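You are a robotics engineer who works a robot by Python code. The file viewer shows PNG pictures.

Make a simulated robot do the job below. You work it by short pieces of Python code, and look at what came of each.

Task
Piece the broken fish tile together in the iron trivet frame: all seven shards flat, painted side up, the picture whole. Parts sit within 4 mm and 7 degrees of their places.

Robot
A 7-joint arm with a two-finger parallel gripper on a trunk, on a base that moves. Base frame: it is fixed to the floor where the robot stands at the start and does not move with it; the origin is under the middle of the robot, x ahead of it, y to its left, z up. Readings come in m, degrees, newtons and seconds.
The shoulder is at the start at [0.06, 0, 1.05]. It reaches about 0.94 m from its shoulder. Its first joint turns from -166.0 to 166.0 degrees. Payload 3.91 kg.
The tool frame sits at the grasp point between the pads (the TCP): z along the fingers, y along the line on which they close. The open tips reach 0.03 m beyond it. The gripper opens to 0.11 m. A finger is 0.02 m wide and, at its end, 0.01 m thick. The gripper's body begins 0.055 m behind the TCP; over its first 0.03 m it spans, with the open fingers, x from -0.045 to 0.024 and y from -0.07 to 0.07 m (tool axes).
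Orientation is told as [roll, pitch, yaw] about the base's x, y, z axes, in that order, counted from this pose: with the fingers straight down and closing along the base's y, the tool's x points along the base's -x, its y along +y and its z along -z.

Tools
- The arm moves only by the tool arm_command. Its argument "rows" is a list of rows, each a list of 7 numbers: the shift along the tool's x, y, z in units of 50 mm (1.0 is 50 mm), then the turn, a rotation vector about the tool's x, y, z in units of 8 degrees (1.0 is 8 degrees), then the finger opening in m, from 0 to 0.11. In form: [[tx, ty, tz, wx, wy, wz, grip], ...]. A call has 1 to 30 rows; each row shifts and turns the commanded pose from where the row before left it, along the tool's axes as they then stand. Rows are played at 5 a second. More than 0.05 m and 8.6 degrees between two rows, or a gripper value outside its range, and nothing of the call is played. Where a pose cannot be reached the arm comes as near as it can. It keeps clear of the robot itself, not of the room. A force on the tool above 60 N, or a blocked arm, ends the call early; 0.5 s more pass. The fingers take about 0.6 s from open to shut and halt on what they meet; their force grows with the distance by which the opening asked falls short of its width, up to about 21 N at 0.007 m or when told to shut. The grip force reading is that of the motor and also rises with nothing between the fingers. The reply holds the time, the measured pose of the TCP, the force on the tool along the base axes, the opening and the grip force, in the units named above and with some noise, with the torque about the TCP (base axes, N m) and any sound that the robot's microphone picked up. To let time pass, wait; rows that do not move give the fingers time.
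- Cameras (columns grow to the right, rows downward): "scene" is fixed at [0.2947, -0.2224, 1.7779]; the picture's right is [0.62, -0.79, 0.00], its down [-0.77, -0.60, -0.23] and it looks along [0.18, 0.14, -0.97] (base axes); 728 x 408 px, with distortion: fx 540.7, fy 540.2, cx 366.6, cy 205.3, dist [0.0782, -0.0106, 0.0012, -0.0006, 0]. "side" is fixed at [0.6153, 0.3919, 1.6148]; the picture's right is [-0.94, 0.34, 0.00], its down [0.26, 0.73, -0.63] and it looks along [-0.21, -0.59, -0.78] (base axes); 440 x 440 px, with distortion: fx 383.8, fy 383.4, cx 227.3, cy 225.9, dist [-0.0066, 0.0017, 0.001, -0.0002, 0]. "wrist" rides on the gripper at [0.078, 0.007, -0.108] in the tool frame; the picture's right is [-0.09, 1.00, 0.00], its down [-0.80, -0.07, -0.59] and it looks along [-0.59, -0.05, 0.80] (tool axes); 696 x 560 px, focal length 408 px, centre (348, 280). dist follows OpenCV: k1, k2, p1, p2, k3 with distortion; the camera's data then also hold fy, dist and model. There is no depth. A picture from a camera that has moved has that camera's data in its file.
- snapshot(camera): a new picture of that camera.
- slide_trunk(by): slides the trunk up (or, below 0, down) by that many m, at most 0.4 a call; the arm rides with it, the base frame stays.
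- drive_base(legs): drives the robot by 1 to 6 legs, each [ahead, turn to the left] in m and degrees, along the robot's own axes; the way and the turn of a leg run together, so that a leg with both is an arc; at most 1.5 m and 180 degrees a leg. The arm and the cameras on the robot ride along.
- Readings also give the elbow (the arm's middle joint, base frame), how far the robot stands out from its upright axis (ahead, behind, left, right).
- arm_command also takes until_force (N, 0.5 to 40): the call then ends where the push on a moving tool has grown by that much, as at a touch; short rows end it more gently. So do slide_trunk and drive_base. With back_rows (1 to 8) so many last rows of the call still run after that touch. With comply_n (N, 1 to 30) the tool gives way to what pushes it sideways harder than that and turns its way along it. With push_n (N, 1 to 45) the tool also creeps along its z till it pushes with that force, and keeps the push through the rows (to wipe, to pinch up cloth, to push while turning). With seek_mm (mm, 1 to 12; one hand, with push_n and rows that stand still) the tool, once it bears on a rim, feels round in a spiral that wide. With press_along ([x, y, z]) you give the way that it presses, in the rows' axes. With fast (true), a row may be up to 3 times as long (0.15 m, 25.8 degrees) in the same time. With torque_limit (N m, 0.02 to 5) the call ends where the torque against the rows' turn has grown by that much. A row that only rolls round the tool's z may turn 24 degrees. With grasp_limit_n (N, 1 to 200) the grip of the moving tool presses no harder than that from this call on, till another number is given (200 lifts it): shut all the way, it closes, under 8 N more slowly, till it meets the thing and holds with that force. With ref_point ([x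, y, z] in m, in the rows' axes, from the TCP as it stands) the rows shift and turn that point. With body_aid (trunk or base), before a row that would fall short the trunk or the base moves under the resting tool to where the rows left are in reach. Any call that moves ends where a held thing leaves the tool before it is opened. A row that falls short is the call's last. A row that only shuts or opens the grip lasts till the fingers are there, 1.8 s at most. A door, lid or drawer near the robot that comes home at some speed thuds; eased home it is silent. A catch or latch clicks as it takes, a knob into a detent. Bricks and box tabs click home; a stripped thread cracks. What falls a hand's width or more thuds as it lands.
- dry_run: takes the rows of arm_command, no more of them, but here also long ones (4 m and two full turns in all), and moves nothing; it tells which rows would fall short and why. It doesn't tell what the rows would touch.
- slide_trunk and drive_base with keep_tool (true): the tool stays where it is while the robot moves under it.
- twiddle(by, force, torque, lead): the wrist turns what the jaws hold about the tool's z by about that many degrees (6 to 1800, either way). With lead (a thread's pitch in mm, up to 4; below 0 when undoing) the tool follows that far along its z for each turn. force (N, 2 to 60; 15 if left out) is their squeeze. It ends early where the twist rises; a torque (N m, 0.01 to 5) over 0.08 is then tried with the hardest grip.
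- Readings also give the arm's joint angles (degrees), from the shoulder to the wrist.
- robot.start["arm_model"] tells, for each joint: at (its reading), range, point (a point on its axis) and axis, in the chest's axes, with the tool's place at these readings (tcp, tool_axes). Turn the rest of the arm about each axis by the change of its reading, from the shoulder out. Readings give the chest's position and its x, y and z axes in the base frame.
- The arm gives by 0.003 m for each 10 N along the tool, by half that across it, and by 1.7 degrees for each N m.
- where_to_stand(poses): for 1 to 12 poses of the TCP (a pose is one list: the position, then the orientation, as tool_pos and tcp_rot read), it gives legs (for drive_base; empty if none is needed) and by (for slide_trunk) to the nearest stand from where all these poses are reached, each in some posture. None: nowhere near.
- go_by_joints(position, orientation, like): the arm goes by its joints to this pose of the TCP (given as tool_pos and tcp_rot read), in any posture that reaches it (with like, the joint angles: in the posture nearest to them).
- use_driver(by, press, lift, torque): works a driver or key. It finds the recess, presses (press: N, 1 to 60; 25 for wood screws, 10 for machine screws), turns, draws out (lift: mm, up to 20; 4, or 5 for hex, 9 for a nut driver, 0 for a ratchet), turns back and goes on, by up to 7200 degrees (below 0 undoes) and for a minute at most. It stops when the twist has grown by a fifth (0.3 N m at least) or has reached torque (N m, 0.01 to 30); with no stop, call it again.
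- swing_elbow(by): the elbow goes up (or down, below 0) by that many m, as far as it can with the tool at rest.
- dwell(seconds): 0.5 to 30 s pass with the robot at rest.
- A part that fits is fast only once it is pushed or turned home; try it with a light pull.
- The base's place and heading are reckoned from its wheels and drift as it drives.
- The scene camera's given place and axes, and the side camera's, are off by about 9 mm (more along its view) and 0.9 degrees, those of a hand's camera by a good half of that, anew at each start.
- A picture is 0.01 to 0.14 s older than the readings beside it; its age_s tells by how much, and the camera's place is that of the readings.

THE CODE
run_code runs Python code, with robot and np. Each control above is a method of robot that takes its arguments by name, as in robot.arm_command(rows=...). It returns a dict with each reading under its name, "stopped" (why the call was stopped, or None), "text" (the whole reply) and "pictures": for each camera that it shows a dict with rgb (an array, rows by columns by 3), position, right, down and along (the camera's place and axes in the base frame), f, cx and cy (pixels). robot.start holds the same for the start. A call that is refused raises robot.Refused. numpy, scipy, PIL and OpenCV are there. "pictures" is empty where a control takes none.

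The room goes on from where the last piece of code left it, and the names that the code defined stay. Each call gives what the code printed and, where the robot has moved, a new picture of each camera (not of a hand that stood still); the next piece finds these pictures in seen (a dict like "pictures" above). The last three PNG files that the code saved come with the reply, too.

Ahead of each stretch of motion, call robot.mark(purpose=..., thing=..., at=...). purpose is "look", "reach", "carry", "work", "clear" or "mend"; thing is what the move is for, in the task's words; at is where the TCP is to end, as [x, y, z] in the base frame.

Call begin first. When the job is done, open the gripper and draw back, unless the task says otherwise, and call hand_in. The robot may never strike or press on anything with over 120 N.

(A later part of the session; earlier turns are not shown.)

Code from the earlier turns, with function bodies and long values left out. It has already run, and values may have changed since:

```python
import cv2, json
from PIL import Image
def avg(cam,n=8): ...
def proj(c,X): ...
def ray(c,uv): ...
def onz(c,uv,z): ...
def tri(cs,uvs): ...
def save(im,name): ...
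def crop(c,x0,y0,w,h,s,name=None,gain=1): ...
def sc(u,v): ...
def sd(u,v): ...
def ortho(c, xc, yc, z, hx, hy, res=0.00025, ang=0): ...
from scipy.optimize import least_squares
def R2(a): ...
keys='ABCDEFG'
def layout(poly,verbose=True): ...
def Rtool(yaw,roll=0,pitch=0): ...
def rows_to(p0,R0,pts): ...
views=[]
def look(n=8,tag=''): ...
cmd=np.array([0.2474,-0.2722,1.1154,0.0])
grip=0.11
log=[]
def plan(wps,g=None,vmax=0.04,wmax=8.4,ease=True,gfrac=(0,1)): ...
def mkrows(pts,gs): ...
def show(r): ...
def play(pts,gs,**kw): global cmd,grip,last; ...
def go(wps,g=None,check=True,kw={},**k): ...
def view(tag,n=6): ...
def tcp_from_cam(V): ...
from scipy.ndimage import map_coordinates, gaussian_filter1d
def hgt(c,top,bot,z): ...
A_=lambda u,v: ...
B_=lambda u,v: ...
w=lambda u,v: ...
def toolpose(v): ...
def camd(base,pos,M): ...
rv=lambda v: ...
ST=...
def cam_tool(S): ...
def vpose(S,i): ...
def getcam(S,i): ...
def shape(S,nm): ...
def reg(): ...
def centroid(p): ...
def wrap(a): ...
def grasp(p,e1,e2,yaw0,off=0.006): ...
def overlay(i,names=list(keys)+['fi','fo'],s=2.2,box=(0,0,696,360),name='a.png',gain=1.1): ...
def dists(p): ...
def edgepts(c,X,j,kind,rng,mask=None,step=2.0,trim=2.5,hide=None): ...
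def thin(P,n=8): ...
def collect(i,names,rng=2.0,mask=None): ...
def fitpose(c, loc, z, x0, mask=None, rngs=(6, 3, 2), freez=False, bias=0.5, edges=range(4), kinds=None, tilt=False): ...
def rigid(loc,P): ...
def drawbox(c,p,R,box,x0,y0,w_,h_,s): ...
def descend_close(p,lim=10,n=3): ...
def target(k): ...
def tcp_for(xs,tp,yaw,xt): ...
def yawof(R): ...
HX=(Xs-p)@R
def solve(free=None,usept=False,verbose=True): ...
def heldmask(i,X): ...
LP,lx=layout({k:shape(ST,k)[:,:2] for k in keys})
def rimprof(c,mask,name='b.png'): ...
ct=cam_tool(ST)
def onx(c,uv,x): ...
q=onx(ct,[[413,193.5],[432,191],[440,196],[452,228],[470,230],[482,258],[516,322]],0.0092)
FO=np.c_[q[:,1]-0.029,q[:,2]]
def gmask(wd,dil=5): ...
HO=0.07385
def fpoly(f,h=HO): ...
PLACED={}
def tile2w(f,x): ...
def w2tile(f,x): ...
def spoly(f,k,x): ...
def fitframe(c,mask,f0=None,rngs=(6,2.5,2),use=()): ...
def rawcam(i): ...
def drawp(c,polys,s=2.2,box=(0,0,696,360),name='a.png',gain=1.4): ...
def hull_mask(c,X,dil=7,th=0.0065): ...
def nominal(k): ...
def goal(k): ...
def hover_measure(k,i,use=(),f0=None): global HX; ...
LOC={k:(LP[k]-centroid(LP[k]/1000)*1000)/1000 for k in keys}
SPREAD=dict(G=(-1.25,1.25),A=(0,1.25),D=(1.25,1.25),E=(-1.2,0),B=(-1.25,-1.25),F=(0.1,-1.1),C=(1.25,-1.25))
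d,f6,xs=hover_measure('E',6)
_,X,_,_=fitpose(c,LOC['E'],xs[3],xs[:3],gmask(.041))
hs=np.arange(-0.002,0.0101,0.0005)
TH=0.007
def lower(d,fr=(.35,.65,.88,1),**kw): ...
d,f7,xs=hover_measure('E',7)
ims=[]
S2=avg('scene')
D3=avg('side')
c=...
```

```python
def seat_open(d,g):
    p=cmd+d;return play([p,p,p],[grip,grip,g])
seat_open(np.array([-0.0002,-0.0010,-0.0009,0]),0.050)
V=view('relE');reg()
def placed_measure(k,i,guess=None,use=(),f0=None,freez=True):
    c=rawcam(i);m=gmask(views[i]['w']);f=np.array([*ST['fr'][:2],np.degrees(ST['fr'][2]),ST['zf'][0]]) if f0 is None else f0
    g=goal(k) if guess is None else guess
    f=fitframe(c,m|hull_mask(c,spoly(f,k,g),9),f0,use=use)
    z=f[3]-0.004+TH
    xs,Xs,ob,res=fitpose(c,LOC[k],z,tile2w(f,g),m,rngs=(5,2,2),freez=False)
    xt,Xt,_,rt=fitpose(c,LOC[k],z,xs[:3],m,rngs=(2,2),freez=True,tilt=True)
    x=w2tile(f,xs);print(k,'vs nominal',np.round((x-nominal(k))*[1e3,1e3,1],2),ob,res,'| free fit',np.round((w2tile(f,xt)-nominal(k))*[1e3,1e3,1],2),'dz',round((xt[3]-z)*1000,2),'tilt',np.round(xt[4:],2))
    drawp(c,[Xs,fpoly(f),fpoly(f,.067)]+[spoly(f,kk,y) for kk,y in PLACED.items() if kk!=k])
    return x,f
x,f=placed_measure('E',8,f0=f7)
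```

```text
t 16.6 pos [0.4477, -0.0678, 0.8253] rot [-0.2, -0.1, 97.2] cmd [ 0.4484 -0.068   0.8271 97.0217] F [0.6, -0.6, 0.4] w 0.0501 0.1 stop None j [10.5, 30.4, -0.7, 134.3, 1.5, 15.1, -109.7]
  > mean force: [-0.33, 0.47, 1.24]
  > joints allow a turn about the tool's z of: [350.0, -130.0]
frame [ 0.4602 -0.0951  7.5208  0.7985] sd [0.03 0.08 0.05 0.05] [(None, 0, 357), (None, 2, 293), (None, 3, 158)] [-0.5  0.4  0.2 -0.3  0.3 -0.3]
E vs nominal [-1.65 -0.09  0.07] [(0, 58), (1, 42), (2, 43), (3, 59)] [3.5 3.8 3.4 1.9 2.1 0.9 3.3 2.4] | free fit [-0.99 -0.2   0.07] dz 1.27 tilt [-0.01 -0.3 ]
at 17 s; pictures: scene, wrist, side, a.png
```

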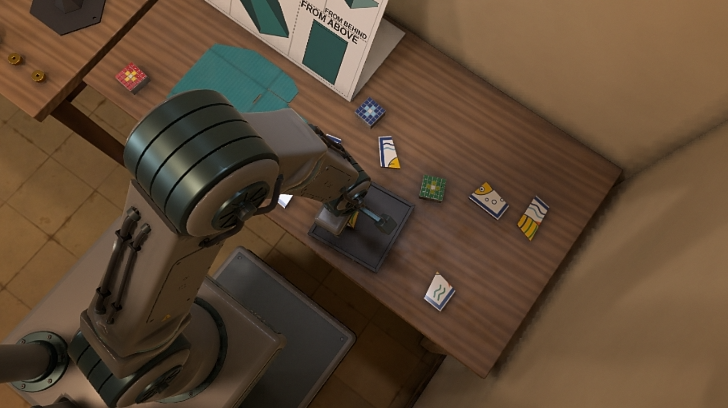

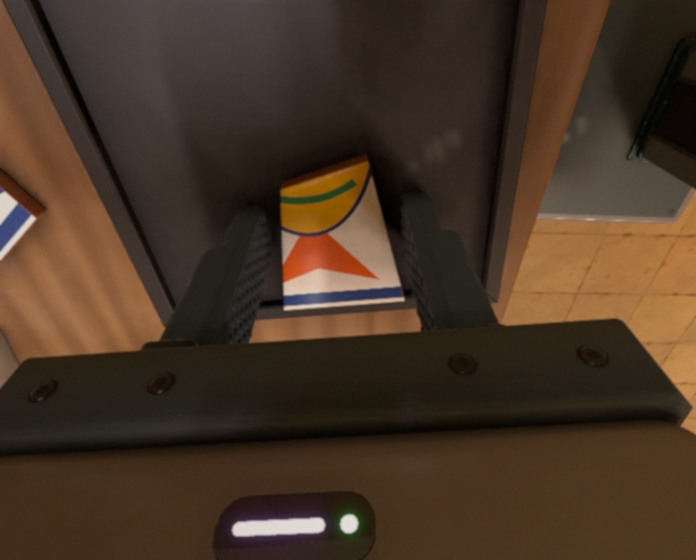

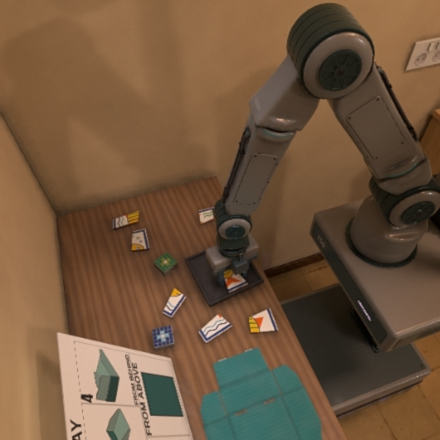

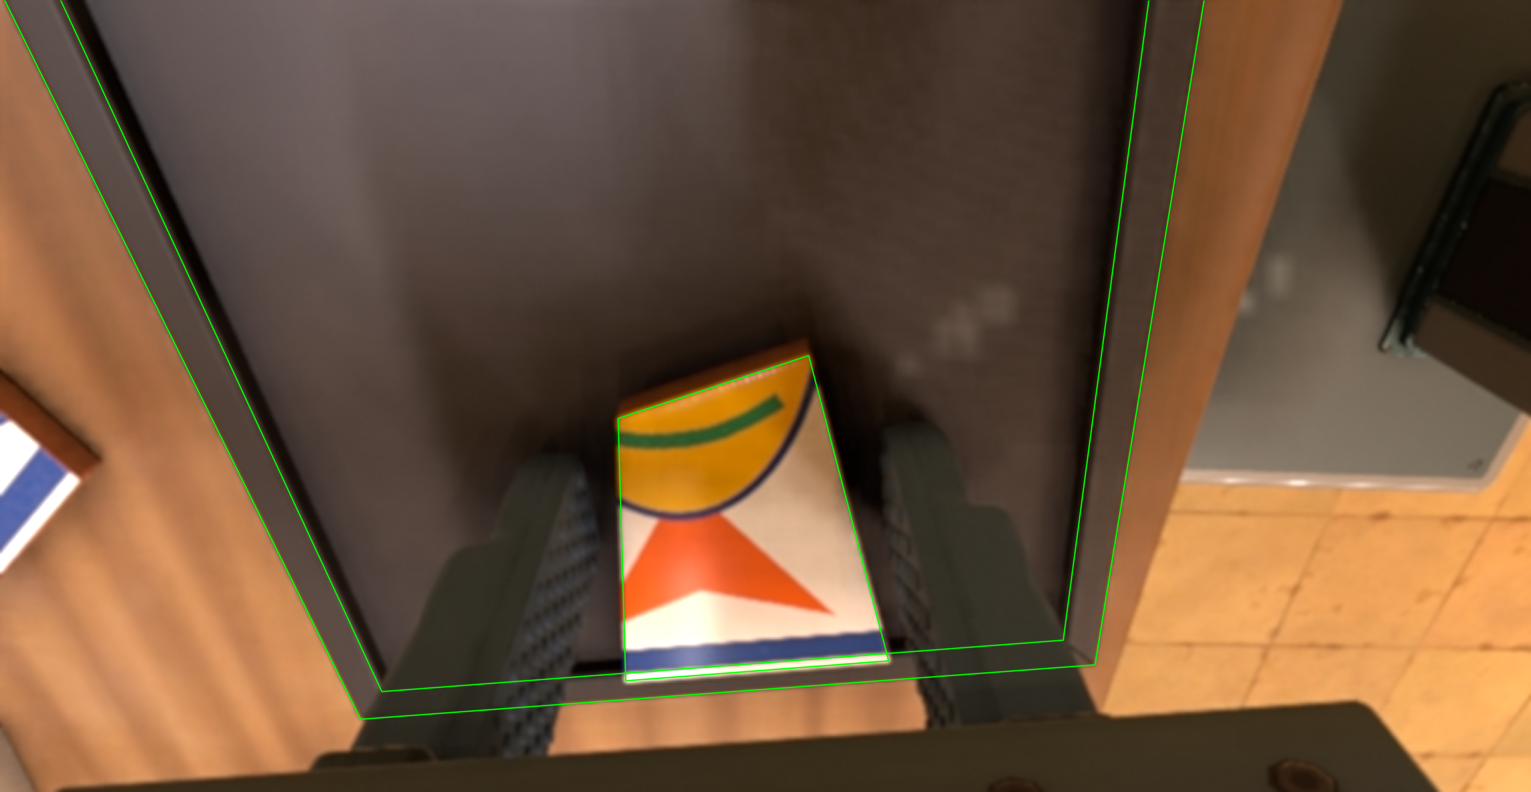

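```python
TH=0.008
PLACED['E'],f=placed_measure('E',8,f0=f7)
FR=np.array([0.4600,-0.0953,7.49,0.7984]);BIAS=np.array([0.0007,-0.0008,0,0])
GR=dict(B=(0,2,-68,.006),F=(0,2,78,.003),C=(0,2,-53,.004),G=(1,3,4,.006),D=(0,2,-97,.006),A=(1,3,82,.005))
NAME=dict(B='corner shard with the long waves',F='shard with the striped belly',C='shard with the mouth',G='corner shard with the weed',D='shard with the eye',A='shard with the back fin')
cs=getcam(ST,'sc');im=np.clip(ortho(cs,0.57,-0.13,0.786,0.21,0.28,0.0004)*1.2,0,255).astype(np.uint8).copy()
o2p=lambda P:np.c_[(-0.13+0.28-P[:,1])/0.0004,(0.57+0.21-P[:,0])/0.0004]
def fingers(t,yaw,wd):
    return [np.array([[x,s*(wd/2+y)] for x,y in[(-.0095,0),(.0095,0),(.0095,.0095),(-.0095,.0095)]])@R2(yaw).T+t for s in(-1,1)]
for k,g in GR.items():
    t,yaw,wd,wg,ext=grasp(shape(ST,k),*g);print(k,t,round(yaw,1),round(wd,4),round(wg,1),ext)
    for F_ in fingers(t,yaw,wd+0.014):cv2.polylines(im,[np.int32(o2p(F_))],True,(0,255,0),1)
save(im,'b.png')
def approach(k,lift=0.016,mid=0.856):
    t,yaw,wd,_,_=grasp(shape(ST,k),*GR[k]);e=np.array([*t,0.827,yaw])+BIAS;a=cmd.copy()
    robot.mark(purpose='clear',thing='shard just laid in the frame',at=[a[0],a[1],a[2]+lift])
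    w1=a+[0,0,lift,0];w2=a+(e-a)*.3;w2[2]=mid;w3=a+(e-a)*.8;w3[2]=mid-0.008
    robot.mark(purpose='reach',thing=NAME[k],at=[t[0],t[1],0.8125])
    go([w1,w2,w3,e],g=round(wd+0.015,4),gfrac=(0.25,1))
    V=view('over'+k);reg();return pick_measure(k,len(views)-1)
def pick_measure(k,i):
    c=rawcam(i);X=shape(ST,k);p,R=views[i]['pose'];x0=rigid(LOC[k],X)
    xs,Xs,ob,res=fitpose(c,LOC[k],X[0,2],x0,gmask(views[i]['w']),rngs=(9,4,2,2),freez=True)
    t,yaw,wd,_,_=grasp(Xs,*GR[k]);d=np.array([*(t-p[:2]),xs[3]+0.03-p[2],wrap(yaw-yawof(R))])
    print('shift from model',np.round((xs[:4]-[*x0,X[0,2]])*[1e3,1e3,1,1e3],2),ob,res,'delta (tips to top)',np.round(d*[1e3,1e3,1e3,1],2))
    drawp(c,[Xs],s=3.5,box=(130,60,440,290));return d,xs,Xs
d,xs,Xs=approach('B')
```

```text
frame [ 0.4602 -0.0951  7.5208  0.7985] sd [0.03 0.08 0.05 0.05] [(None, 0, 357), (None, 2, 293), (None, 3, 158)] [-0.5  0.4  0.2 -0.3  0.3 -0.3]
E vs nominal [-1.14 -0.18  0.05] [(0, 58), (1, 40), (2, 43), (3, 59)] [-0.5 -0.  -0.1  1.4  0.2 -1.   0.8  0.3] | free fit [-1.   -0.2   0.07] dz 0.26 tilt [-0.   -0.27]
B [0.53291601 0.03353433] -68.1 0.067 13.5 [[np.float64(-19.8), np.float64(11.3)], [np.float64(-28.7), np.float64(15.1)]]
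F [ 0.66522395 -0.34739765] 77.8 0.0697 9.5 [[np.float64(-8.4), np.float64(24.0)], [np.float64(-31.9), np.float64(6.1)]]
C [ 0.59947544 -0.04979831] -53.1 0.0643 9.6 [[np.float64(-10.4), np.float64(14.7)], [np.float64(-28.0), np.float64(9.9)]]
G [ 0.43451853 -0.29238014] 4.2 0.0419 10.3 [[np.float64(-24.7), np.float64(22.4)], [np.float64(-36.7), np.float64(19.1)]]
D [ 0.63941659 -0.27295025] -97.6 0.0413 10.0 [[np.float64(-35.5), np.float64(26.8)], [np.float64(-39.1), np.float64(29.9)]]
A [0.42063478 0.05608231] 81.6 0.058 9.5 [[np.float64(-24.0), np.float64(11.1)], [np.float64(-31.3), np.float64(25.6)]]
t 21.5 pos [0.5331, 0.0341, 0.8268] rot [0.1, 0.2, -67.9] cmd [  0.5336   0.0327   0.827  -68.0987] F [0.4, -0.1, 0.4] w 0.0819 0.1 stop None j [-36.5, 43.9, -39.9, 119.6, 51.0, 35.2, 28.1]
  > joints allow a turn about the tool's z of: [160.0, -300.0]
shift from model [-1.34 -1.43 -0.06 -1.  ] [(0, 35), (1, 63), (2, 28), (3, 96)] [ 0.9 -1.   0.2 -0.   1.3 -1.3 -0.8  1. ] delta (tips to top) [ -0.63  -2.01 -11.6   -0.18]
at 22 s; pictures: scene, wrist, side, b.png, a.png
```

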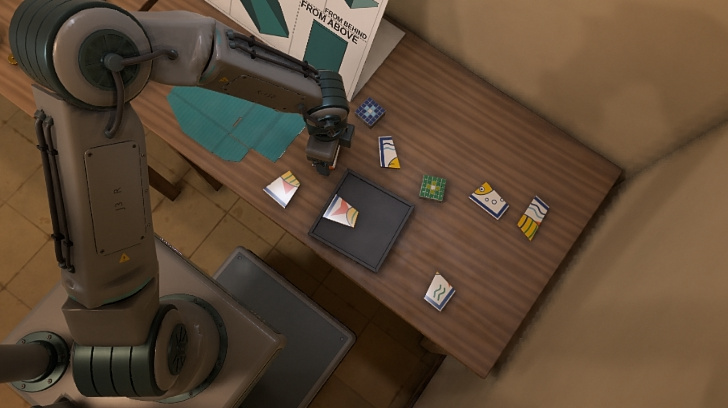

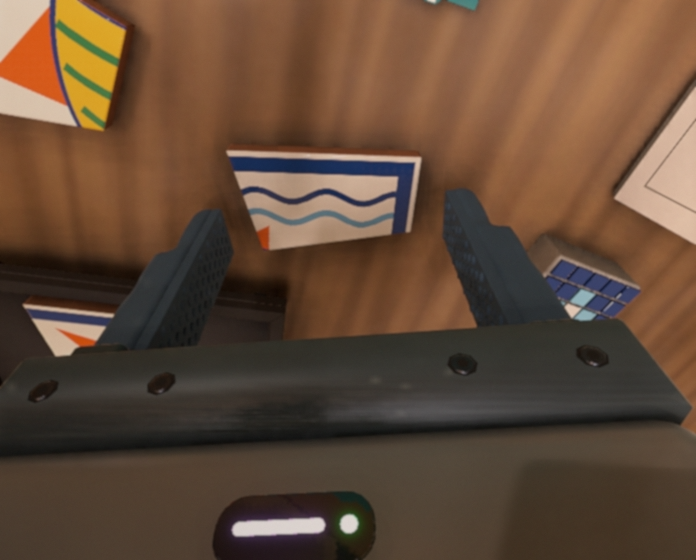

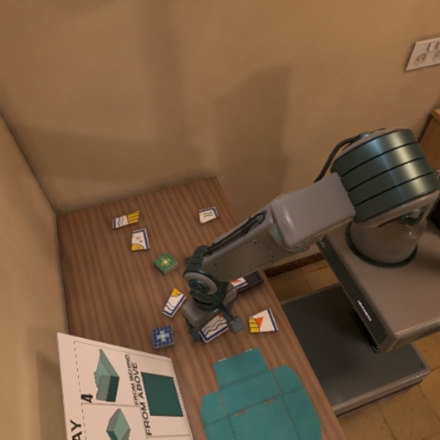

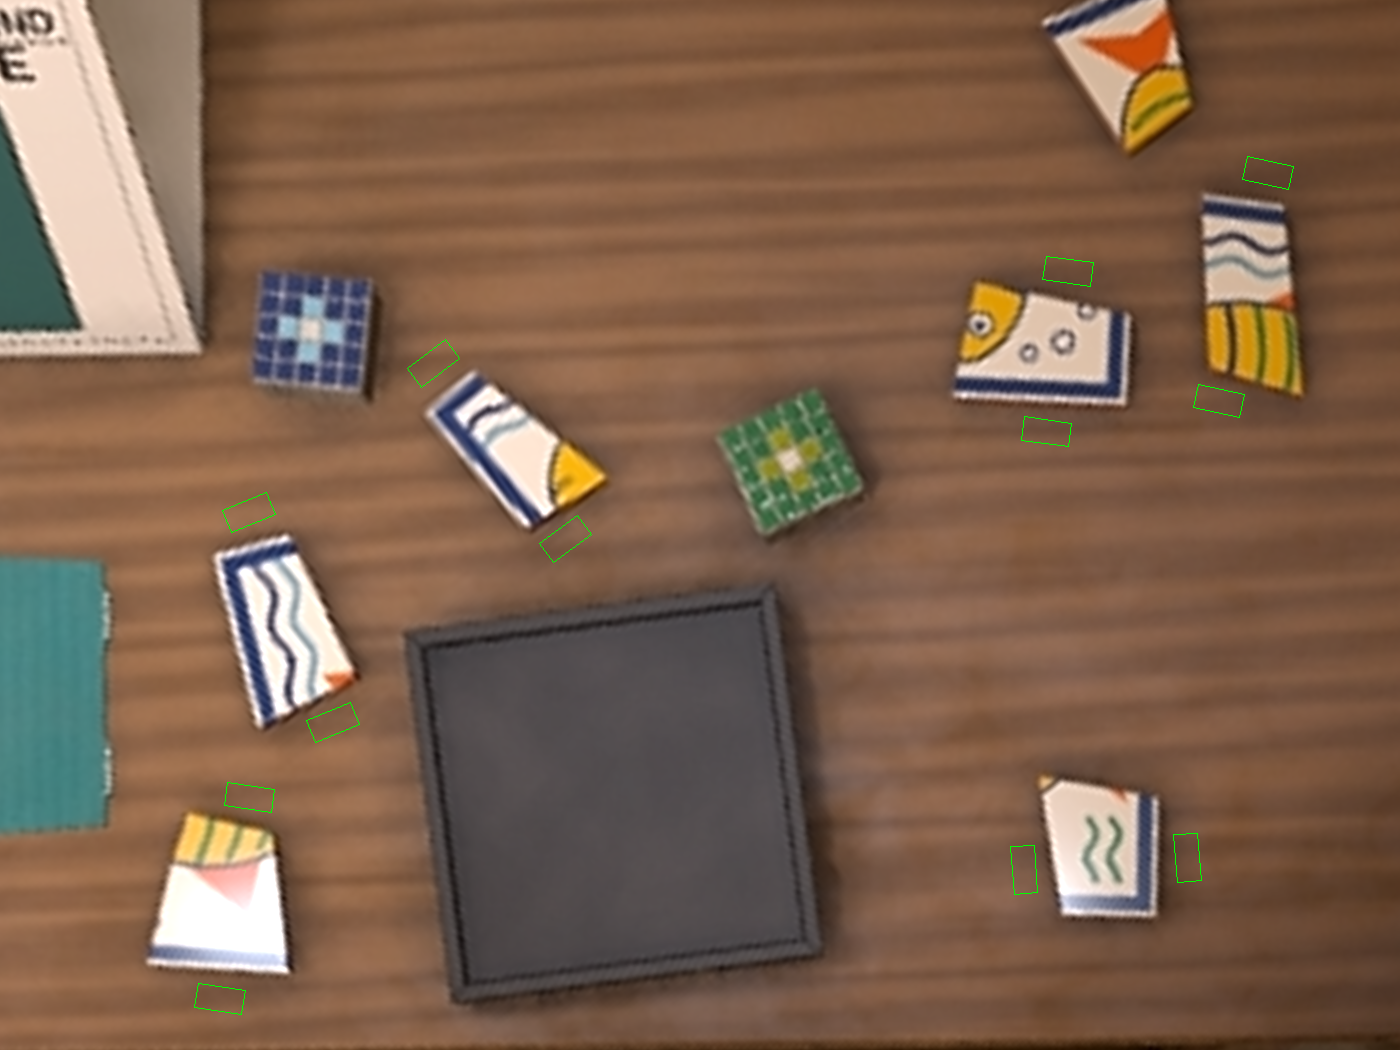

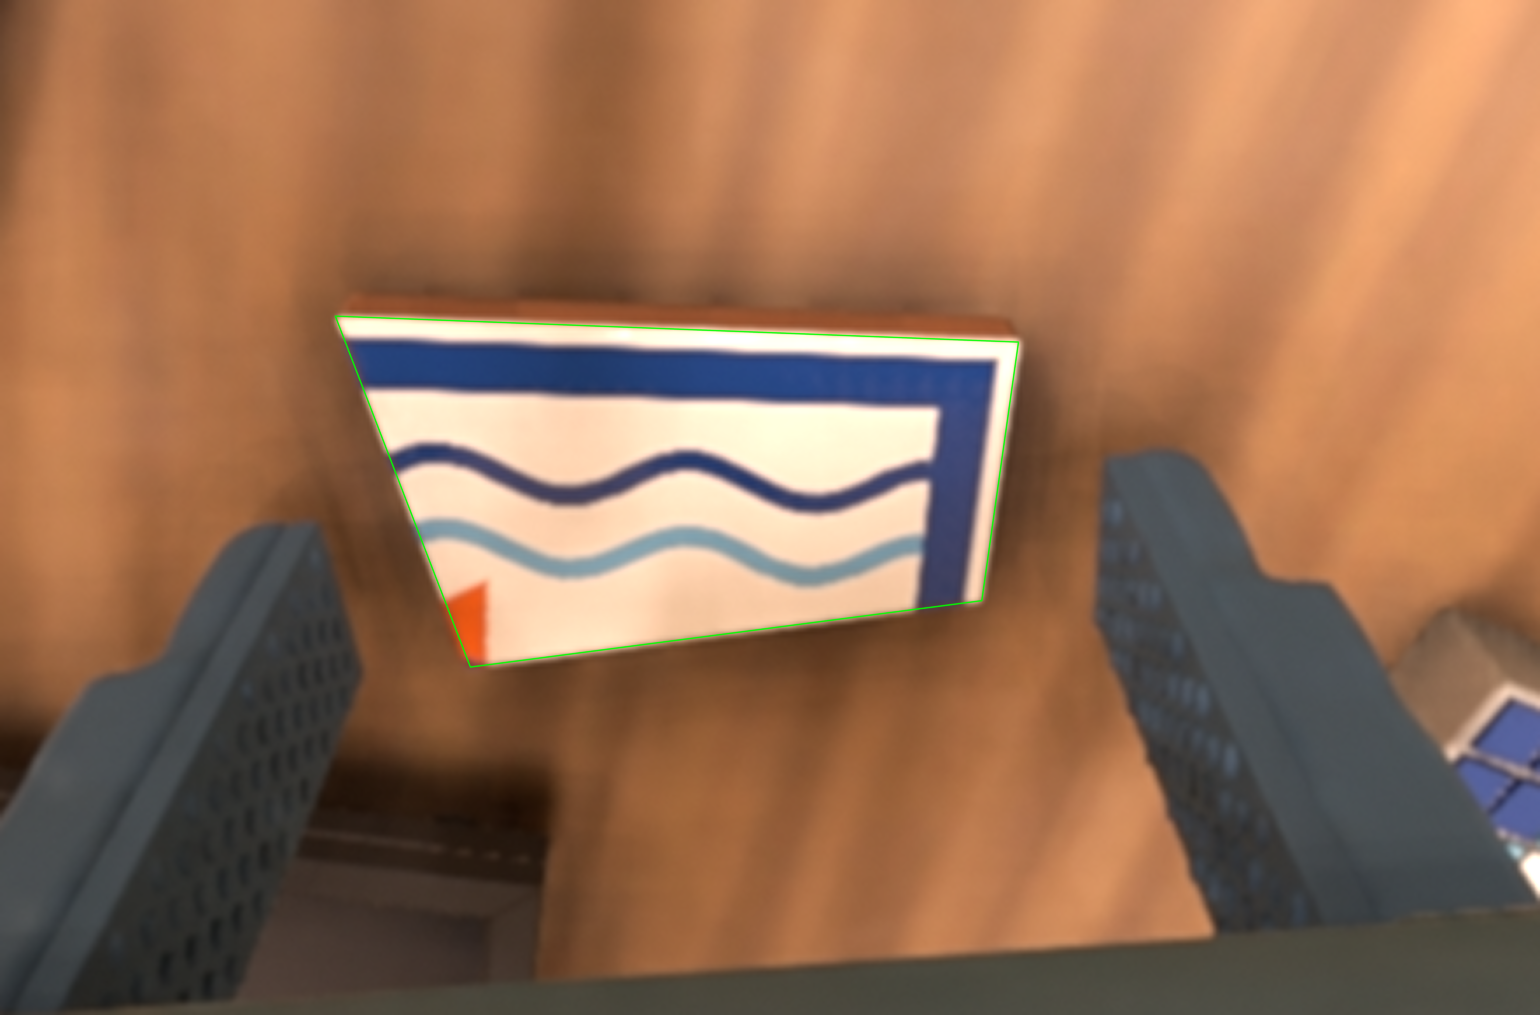

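```python
for k in GR:GR[k]=GR[k][:3]+(0.008,)
def pick(k,depth=0.0036):
    global HX
    d,xs,Xs=pick_measure(k,len(views)-1)
    descend_close(cmd+d-[0,0,depth,0])
    V=view('grip'+k);reg();i=len(views)-1;c=rawcam(i);p,R=V['pose']
    xs,Xs,ob,res=fitpose(c,LOC[k],xs[3],xs[:3],gmask(V['w']),rngs=(7,3,2,2),freez=True)
    xt,_,_,_=fitpose(c,LOC[k],xs[3],xs[:3],gmask(V['w']),rngs=(2,2),freez=True,tilt=True)
    HX=(Xs-p)@R;print('depth',round(30-HX[:,2].mean()*1000,2),'tilt',np.round(xt[4:],2),ob,res)
    drawp(c,[Xs],s=3.5,box=(130,60,440,290));return xs
xs=pick('B')
```

```text
shift from model [-1.34 -1.43 -0.06 -1.  ] [(0, 35), (1, 63), (2, 28), (3, 96)] [ 0.9 -1.   0.2 -0.   1.3 -1.3 -0.8  1. ] delta (tips to top) [  0.11  -3.86 -11.6   -0.18]
t 23.9 pos [0.5321, 0.0298, 0.8126] rot [0.1, 0.1, -68.3] cmd [  0.5337   0.0289   0.8118 -68.2788] F [0.2, 0.3, 0.4] w 0.066 10.5 stop None j [-34.5, 45.4, -37.8, 119.5, 52.9, 33.5, 26.5]
  > joints allow a turn about the tool's z of: [160.0, -300.0]
depth 3.77 tilt [-0.4  -0.27] [(0, 16), (1, 67), (2, 12), (3, 106)] [ 1.  -1.5  0.8 -0.1  0.9 -1.1 -0.6  1.1]
at 24 s; pictures: scene, wrist, side, a.png
```

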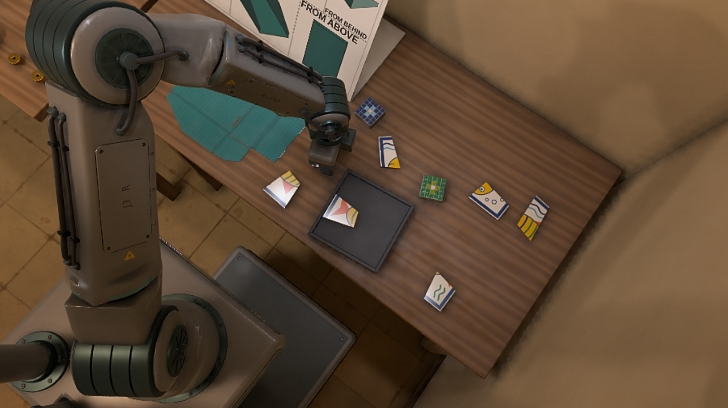

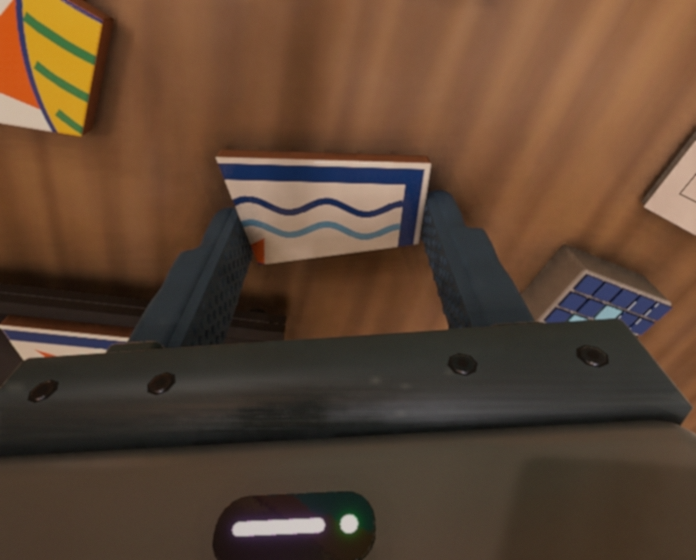

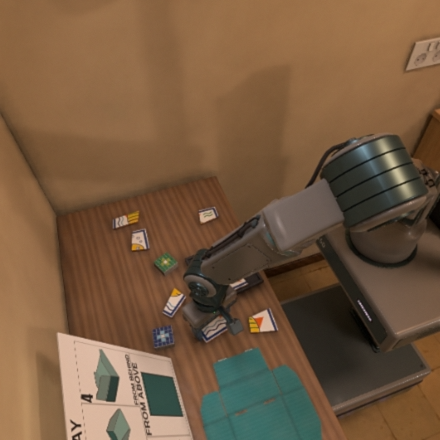

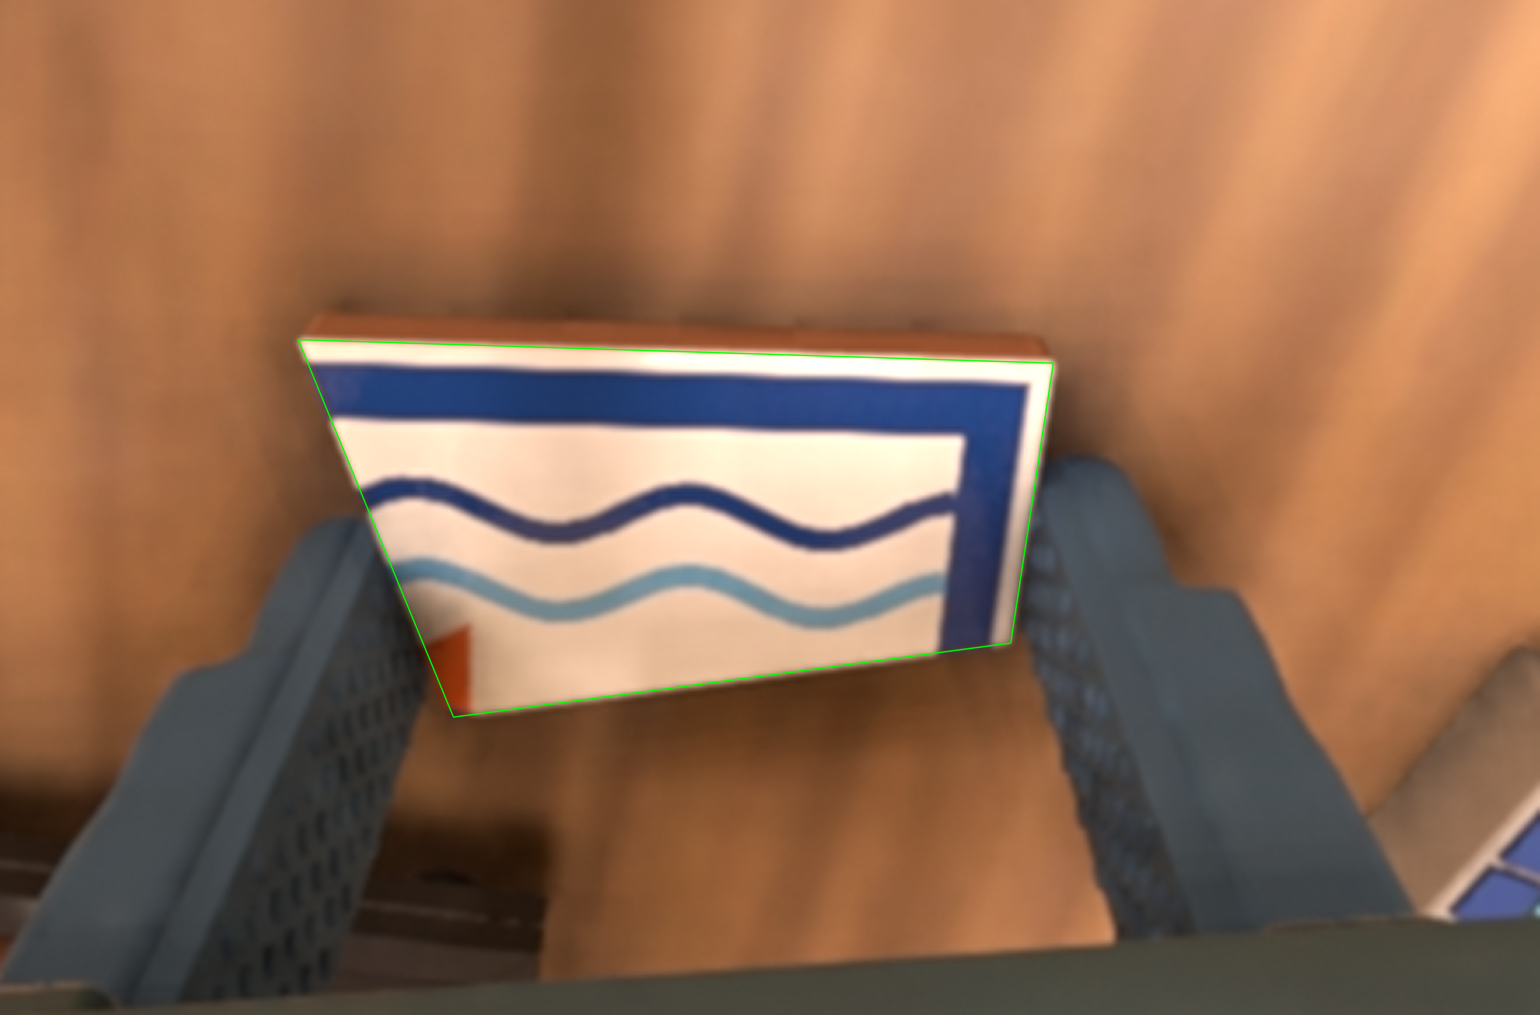

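```python
def carry(k,xs,gap=0.003,use=(),top=0.858,zref=None):
    p,R=views[-1]['pose'];t,yw=tcp_for(xs,p,yawof(R),tile2w(FR,goal(k)));a=cmd.copy()
    yw=a[3]+(yw-yawof(R))
    zs=FR[3]+0.004+HX[:,2].mean();e=np.array([*t,zs+(TH if zref is None else zref)+gap,yw])+BIAS
    robot.mark(purpose='carry',thing=NAME[k],at=[t[0],t[1],zs])
    w1=a+(e-a)*.02;w1[2]=a[2]+0.026;w2=a+(e-a)*.3;w2[2]=top;w3=a+(e-a)*.85;w3[2]=top-0.006
    go([w1,w2,w3,e]);V=view('hover'+k);reg()
    return hover_measure(k,len(views)-1,use=use,f0=FR)
d,f,xs=carry('B',xs,use=[('E',(0,1,2))])
```

```text
t 26.7 pos [0.4132, -0.0676, 0.8384] rot [0.0, -0.2, 14.3] cmd [ 0.416  -0.0676  0.8396 14.3568] F [-0.7, -0.2, 0.4] w 0.066 10.1 stop None j [-4.1, 27.0, -17.9, 140.2, 30.9, 15.9, -56.3]
  > joints allow a turn about the tool's z of: [270.0, -210.0]
held [  0.408   -0.0718 -82.5925   0.8135] [(0, 13), (1, 8), (2, 12), (3, 100)] [-0.1 -0.3  1.3 -0.3  1.2 -1.4 -0.5  0.9] tilt [0.21 0.16] slip mm [ 0.05  0.05 -0.12] depth 3.88
frame [ 0.4616 -0.0977  7.3694  0.7979] sd [0.19 0.06 0.06 0.07] [(None, 1, 238), (None, 3, 131), ('E', 0, 38), ('E', 1, 36), ('E', 2, 18)] [-0.4  0.1  0.2 -0.  -0.3 -0.  -0.1 -0.1  0.7  0.5]
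now vs nominal [-2.79 -3.25  0.04] delta to seat (mm,deg) [  2.19  -1.28 -11.65  -0.04] tips above rim 11.79
at 27 s; pictures: scene, wrist, side, a.png
```

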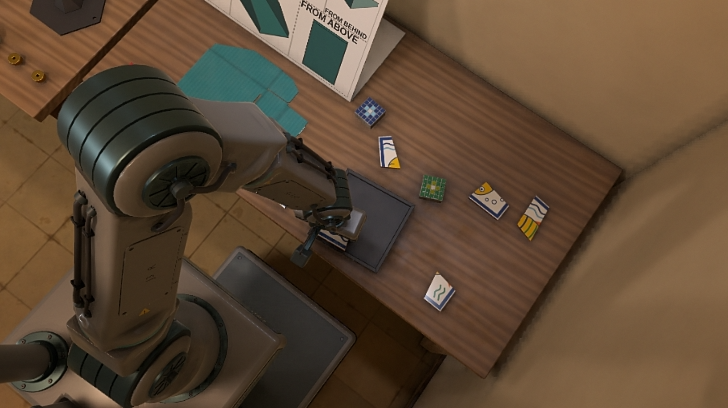

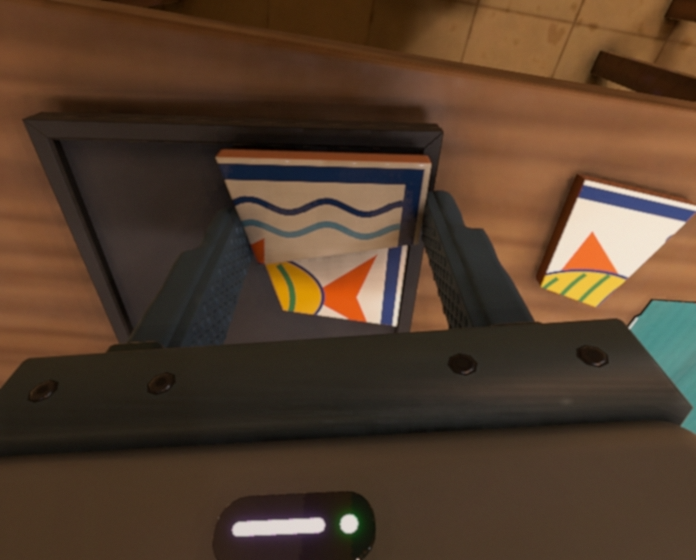

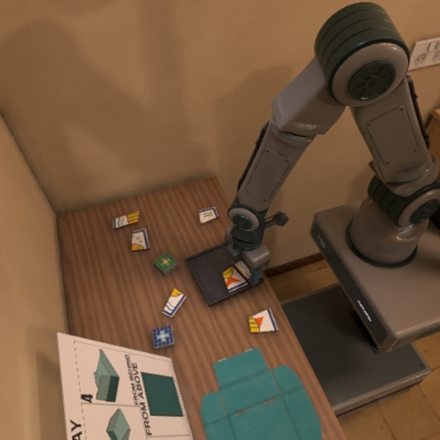

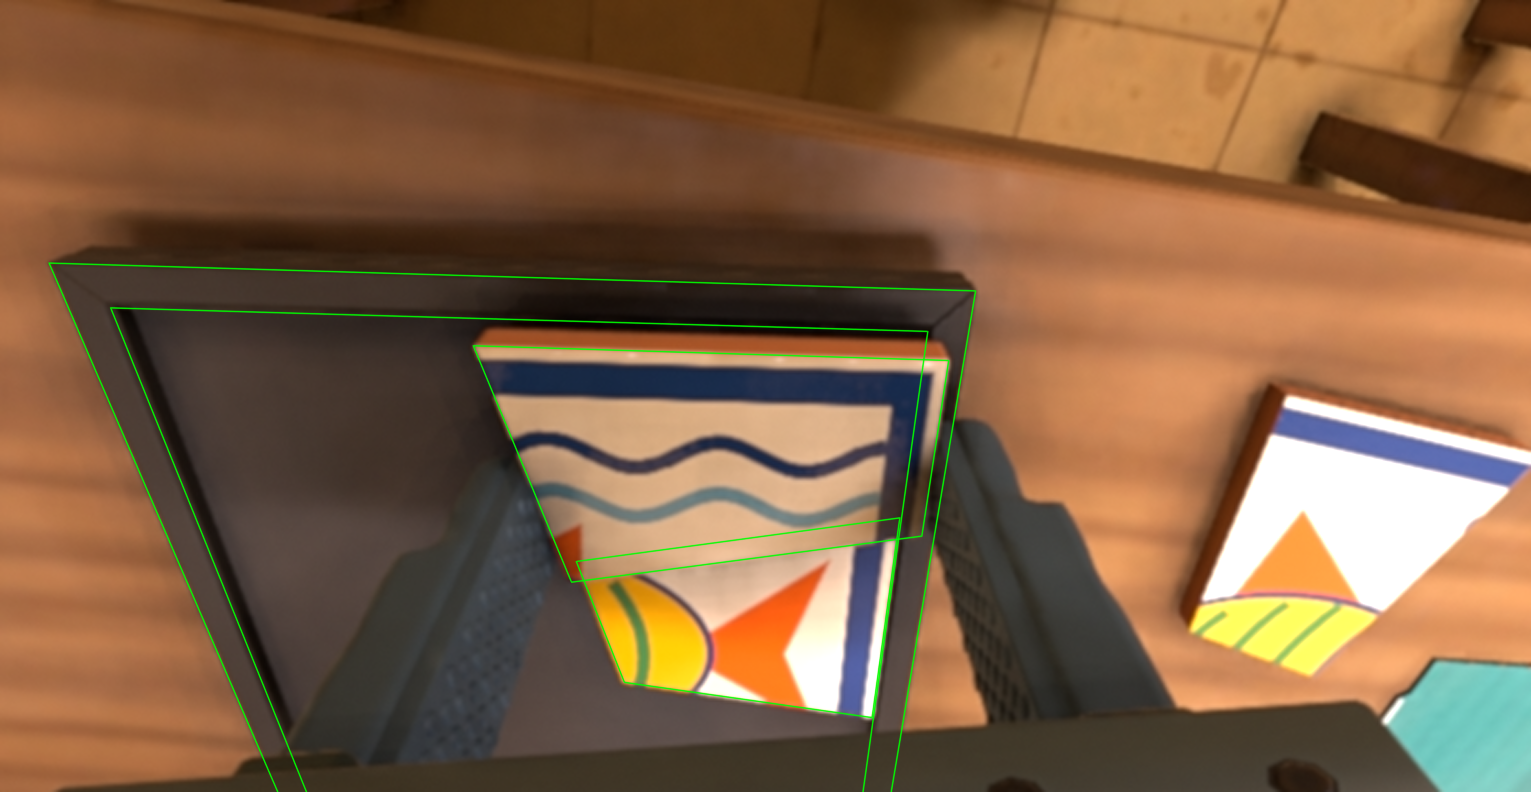

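```python
for i,v in enumerate(views):print(i,v['tag'],np.round((tcp_from_cam(v)[0]-v['cmd'][:3])*1000,1),np.round((v['tp']-v['cmd'][:3])*1000,1),np.round((v['pose'][0]-v['cmd'][:3])*1000,1),np.round(tcp_from_cam(v)[1]-[0,0,v['cmd'][3]],2),v['age_s'])
am=robot.start['arm_model']
def fk(r):
    q=np.array(r['joint angles'])-am['at'];T=np.eye(4)
    for a,pt,ax in zip(q,am['point'],am['axis']):
        M=np.eye(4);M[:3,:3]=rv(np.radians(a)*np.array(ax)/np.linalg.norm(ax));M[:3,3]=pt-M[:3,:3]@pt;T=T@M
    return np.array(r['chest axes']).T@(T@[*am['tcp'],1])[:3]+r['chest position']
for c_,r in log:print(np.round((fk(r)-c_[:3])*1000,1),r['chest position'],r['chest axes'][0])
```

```text
0 start [-0.1  0.8  0. ] [-1.1 -0.1 -0.3] [-0.6  0.3 -0.1] [0. 0. 0.] 0.019
1 way1 [-1.7  1.9  1.2] [-1.7  1.1  1.3] [-1.7  1.5  1.2] [ 0.03  0.01 -0.08] 0.035
2 overE [-0.6  0.7  1.1] [-0.3  0.6 -0.5] [-0.5  0.7  0.3] [ 0.02 -0.02 -0.02] 0.021
3 overE2 [-1.1  1.  -0.6] [-1.3  1.4  0.2] [-1.2  1.2 -0.2] [-0.36 -0.1  -0.03] 0.041
4 overE3 [-1.1  1.8 -0.3] [-0.4  0.1 -1. ] [-0.8  0.9 -0.6] [-0.24 -0.   -0.19] 0.043
5 gripE [ 0.2  1.3 -0.9] [-0.1 -0.6 -0.8] [ 0.1  0.3 -0.9] [-0.2  -0.02 -0.21] 0.045
6 hoverE [0.4 0.5 0.4] [-2.1 -0.4  0.2] [-0.8  0.1  0.3] [-0.29  0.02  0.14] 0.032
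7 seatE [-0.9  1.9 -0.4] [0.1 0.6 0.3] [-0.4  1.3 -0. ] [-0.16  0.12  0.1 ] 0.017
8 relE [-0.1  2.5  0.9] [-0.7  0.2 -1.8] [-0.4  1.4 -0.5] [-0.19 -0.04  0.16] 0.018
9 overB [-2.3  1.4 -0.5] [-0.5  1.4 -0.2] [-1.4  1.4 -0.4] [0.01 0.25 0.12] 0.024
10 gripB [-1.9  1.7 -0.5] [-1.6  0.9  0.8] [-1.8  1.3  0.1] [ 0.09  0.17 -0.08] 0.027
11 hoverB [-0.  -0.3  1.3] [-2.8 -0.  -1.2] [-1.4 -0.2  0. ] [-0.13 -0.23 -0.23] 0.047
[-1.   1.6  0.5] [0.0404, 0.0002, 1.0504] [1.0, 0.0006, 0.0002]
[0.2 1.  0.1] [0.0407, 0.0001, 1.0503] [1.0, 0.0006, -0.0001]
[-0.5  0.8 -0. ] [0.0406, 0.0002, 1.0503] [1.0, 0.0006, 0.0001]
[-0.7 -0.1 -0.1] [0.0408, 0.0001, 1.0503] [1.0, 0.0007, -0.0001]
[ 0.2  0.4 -0.7] [0.0407, 0.0, 1.0503] [1.0, 0.0006, -0.0001]
[ 0.2 -0.6 -0.2] [0.0406, 0.0001, 1.0506] [1.0, 0.0007, 0.0]
[ 0.3  0.9 -0.1] [0.0407, 0.0001, 1.0506] [1.0, 0.0006, -0.0001]
[-0.   0.1 -0.4] [0.0406, 0.0001, 1.0506] [1.0, 0.0006, 0.0]
[-1.2  0.1 -0.6] [0.0407, 0.0003, 1.0505] [1.0, 0.0006, -0.0001]
[-1.6  0.6 -0.5] [0.0406, 0.0002, 1.0505] [1.0, 0.0006, 0.0]
[-0.8  0.7  0.1] [0.0408, -0.0001, 1.0499] [1.0, 0.0006, -0.0002]
at 27 s; pictures: none, as the robot has not moved
```

```python
def held_fit(k,i):
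    c=rawcam(i);p,R=views[i]['pose'];X0=HX@R.T+p;x0=rigid(LOC[k],X0);m=gmask(views[i]['w'])
    return x0,X0
def step(k,d,dz,use=(),fr=(.6,1),tag='line',**kw):
    lower(np.array([d[0],d[1],dz,d[3]]),fr=fr,**kw);view(tag+k);reg()
    return hover_measure(k,len(views)-1,use=use,f0=f)
d,f,xs=step('B',d,-0.0027,use=[('E',(0,1,2))])
```

```text
t 27.2 pos [0.4174, -0.0692, 0.8371] rot [0.0, -0.3, 14.2] cmd [ 0.4181 -0.0688  0.8369 14.3188] F [0.9, 0.2, 0.1] w 0.066 9.9 stop None j [-3.4, 27.5, -17.5, 139.9, 31.2, 15.7, -56.6]
  > joints allow a turn about the tool's z of: [270.0, -210.0]
held [  0.4102  -0.0728 -82.5854   0.8117] [(0, 13), (1, 6), (2, 13), (3, 100)] [-0.1 -0.   0.8 -0.5  1.4 -1.4 -0.5  0.6] tilt [0.02 0.22] slip mm [ 0.06  0.05 -0.13] depth 3.9
frame [ 0.4624 -0.0968  7.5711  0.7984] sd [0.19 0.06 0.06 0.07] [(None, 1, 242), (None, 3, 119), ('E', 0, 38), ('E', 1, 36), ('E', 2, 22)] [-0.4  0.2  0.2  0.1 -0.3  0.  -0.1 -0.1  0.6  0.4]
now vs nominal [-0.98 -2.06 -0.16] delta to seat (mm,deg) [ 0.75  0.4  -9.3   0.16] tips above rim 9.42
at 27 s; pictures: scene, wrist, side, a.png
```

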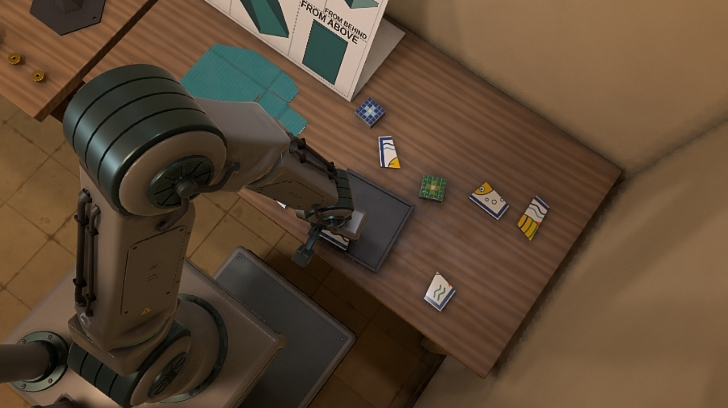

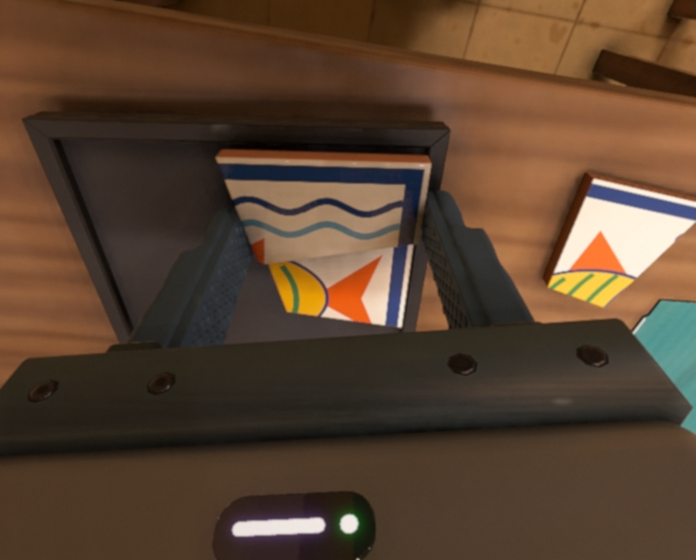

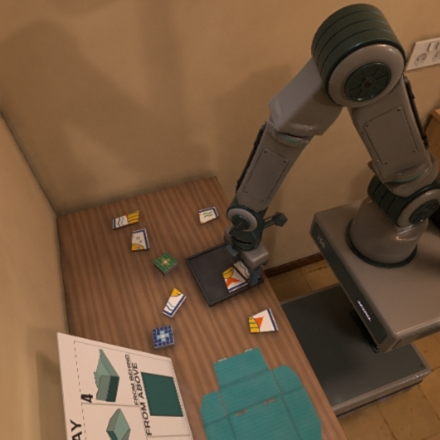

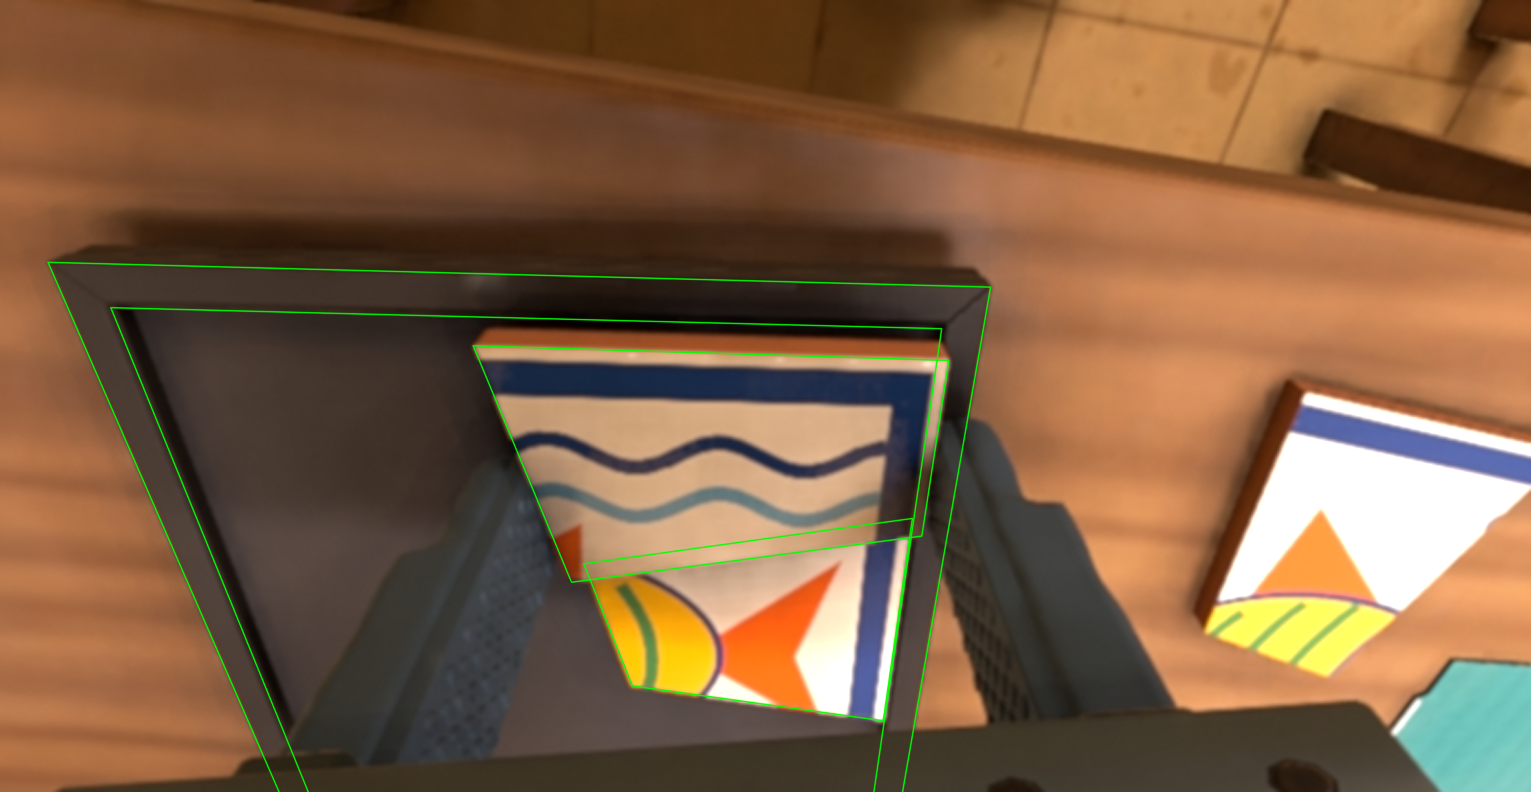

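```python
d,f,xs=step('B',np.array([0.0006,0.0001,0,0.1]),-0.0088,use=[('E',(0,1,2))],fr=(.35,.65,.88,1),tag='seat',until_force=3)
```

```text
t 28.5 pos [0.418, -0.0687, 0.831] rot [0.1, -0.2, 14.6] cmd [ 0.418  -0.0687  0.831  14.4188] F [-0.6, -0.1, 0.6] w 0.066 10.2 stop stopped in row 4: the force on the tool changed by as much as was asked; the commanded pose now lies on the row's line, as far along as the tool got j [-2.2, 28.5, -16.1, 139.6, 31.8, 14.7, -57.4]
  > joints allow a turn about the tool's z of: [270.0, -210.0]
  > stopped in row 4: the force on the tool changed by as much as was asked; the commanded pose now lies on the row's line, as far along as the tool got
held [  0.4111  -0.0726 -82.1501   0.8052] [(0, 13), (1, 6), (2, 13), (3, 104)] [ 0.1 -0.2  0.3  0.2  1.3 -1.3 -0.2  0.3] tilt [ 0.22 -0.56] slip mm [ 0.11  0.05 -0.22] depth 3.99
frame [ 0.4617 -0.0971  7.498   0.7981] sd [0.18 0.06 0.06 0.06] [(None, 1, 246), (None, 3, 114), ('E', 0, 41), ('E', 1, 31), ('E', 2, 26)] [-0.7  0.4  0.5 -0.2 -0.4 -0.1 -0.2 -0.2  0.6  0.5]
now vs nominal [-1.2  -0.42  0.35] delta to seat (mm,deg) [-0.81 -0.09 -3.11 -0.35] tips above rim 3.14
at 28 s; pictures: scene, wrist, side, a.png
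```

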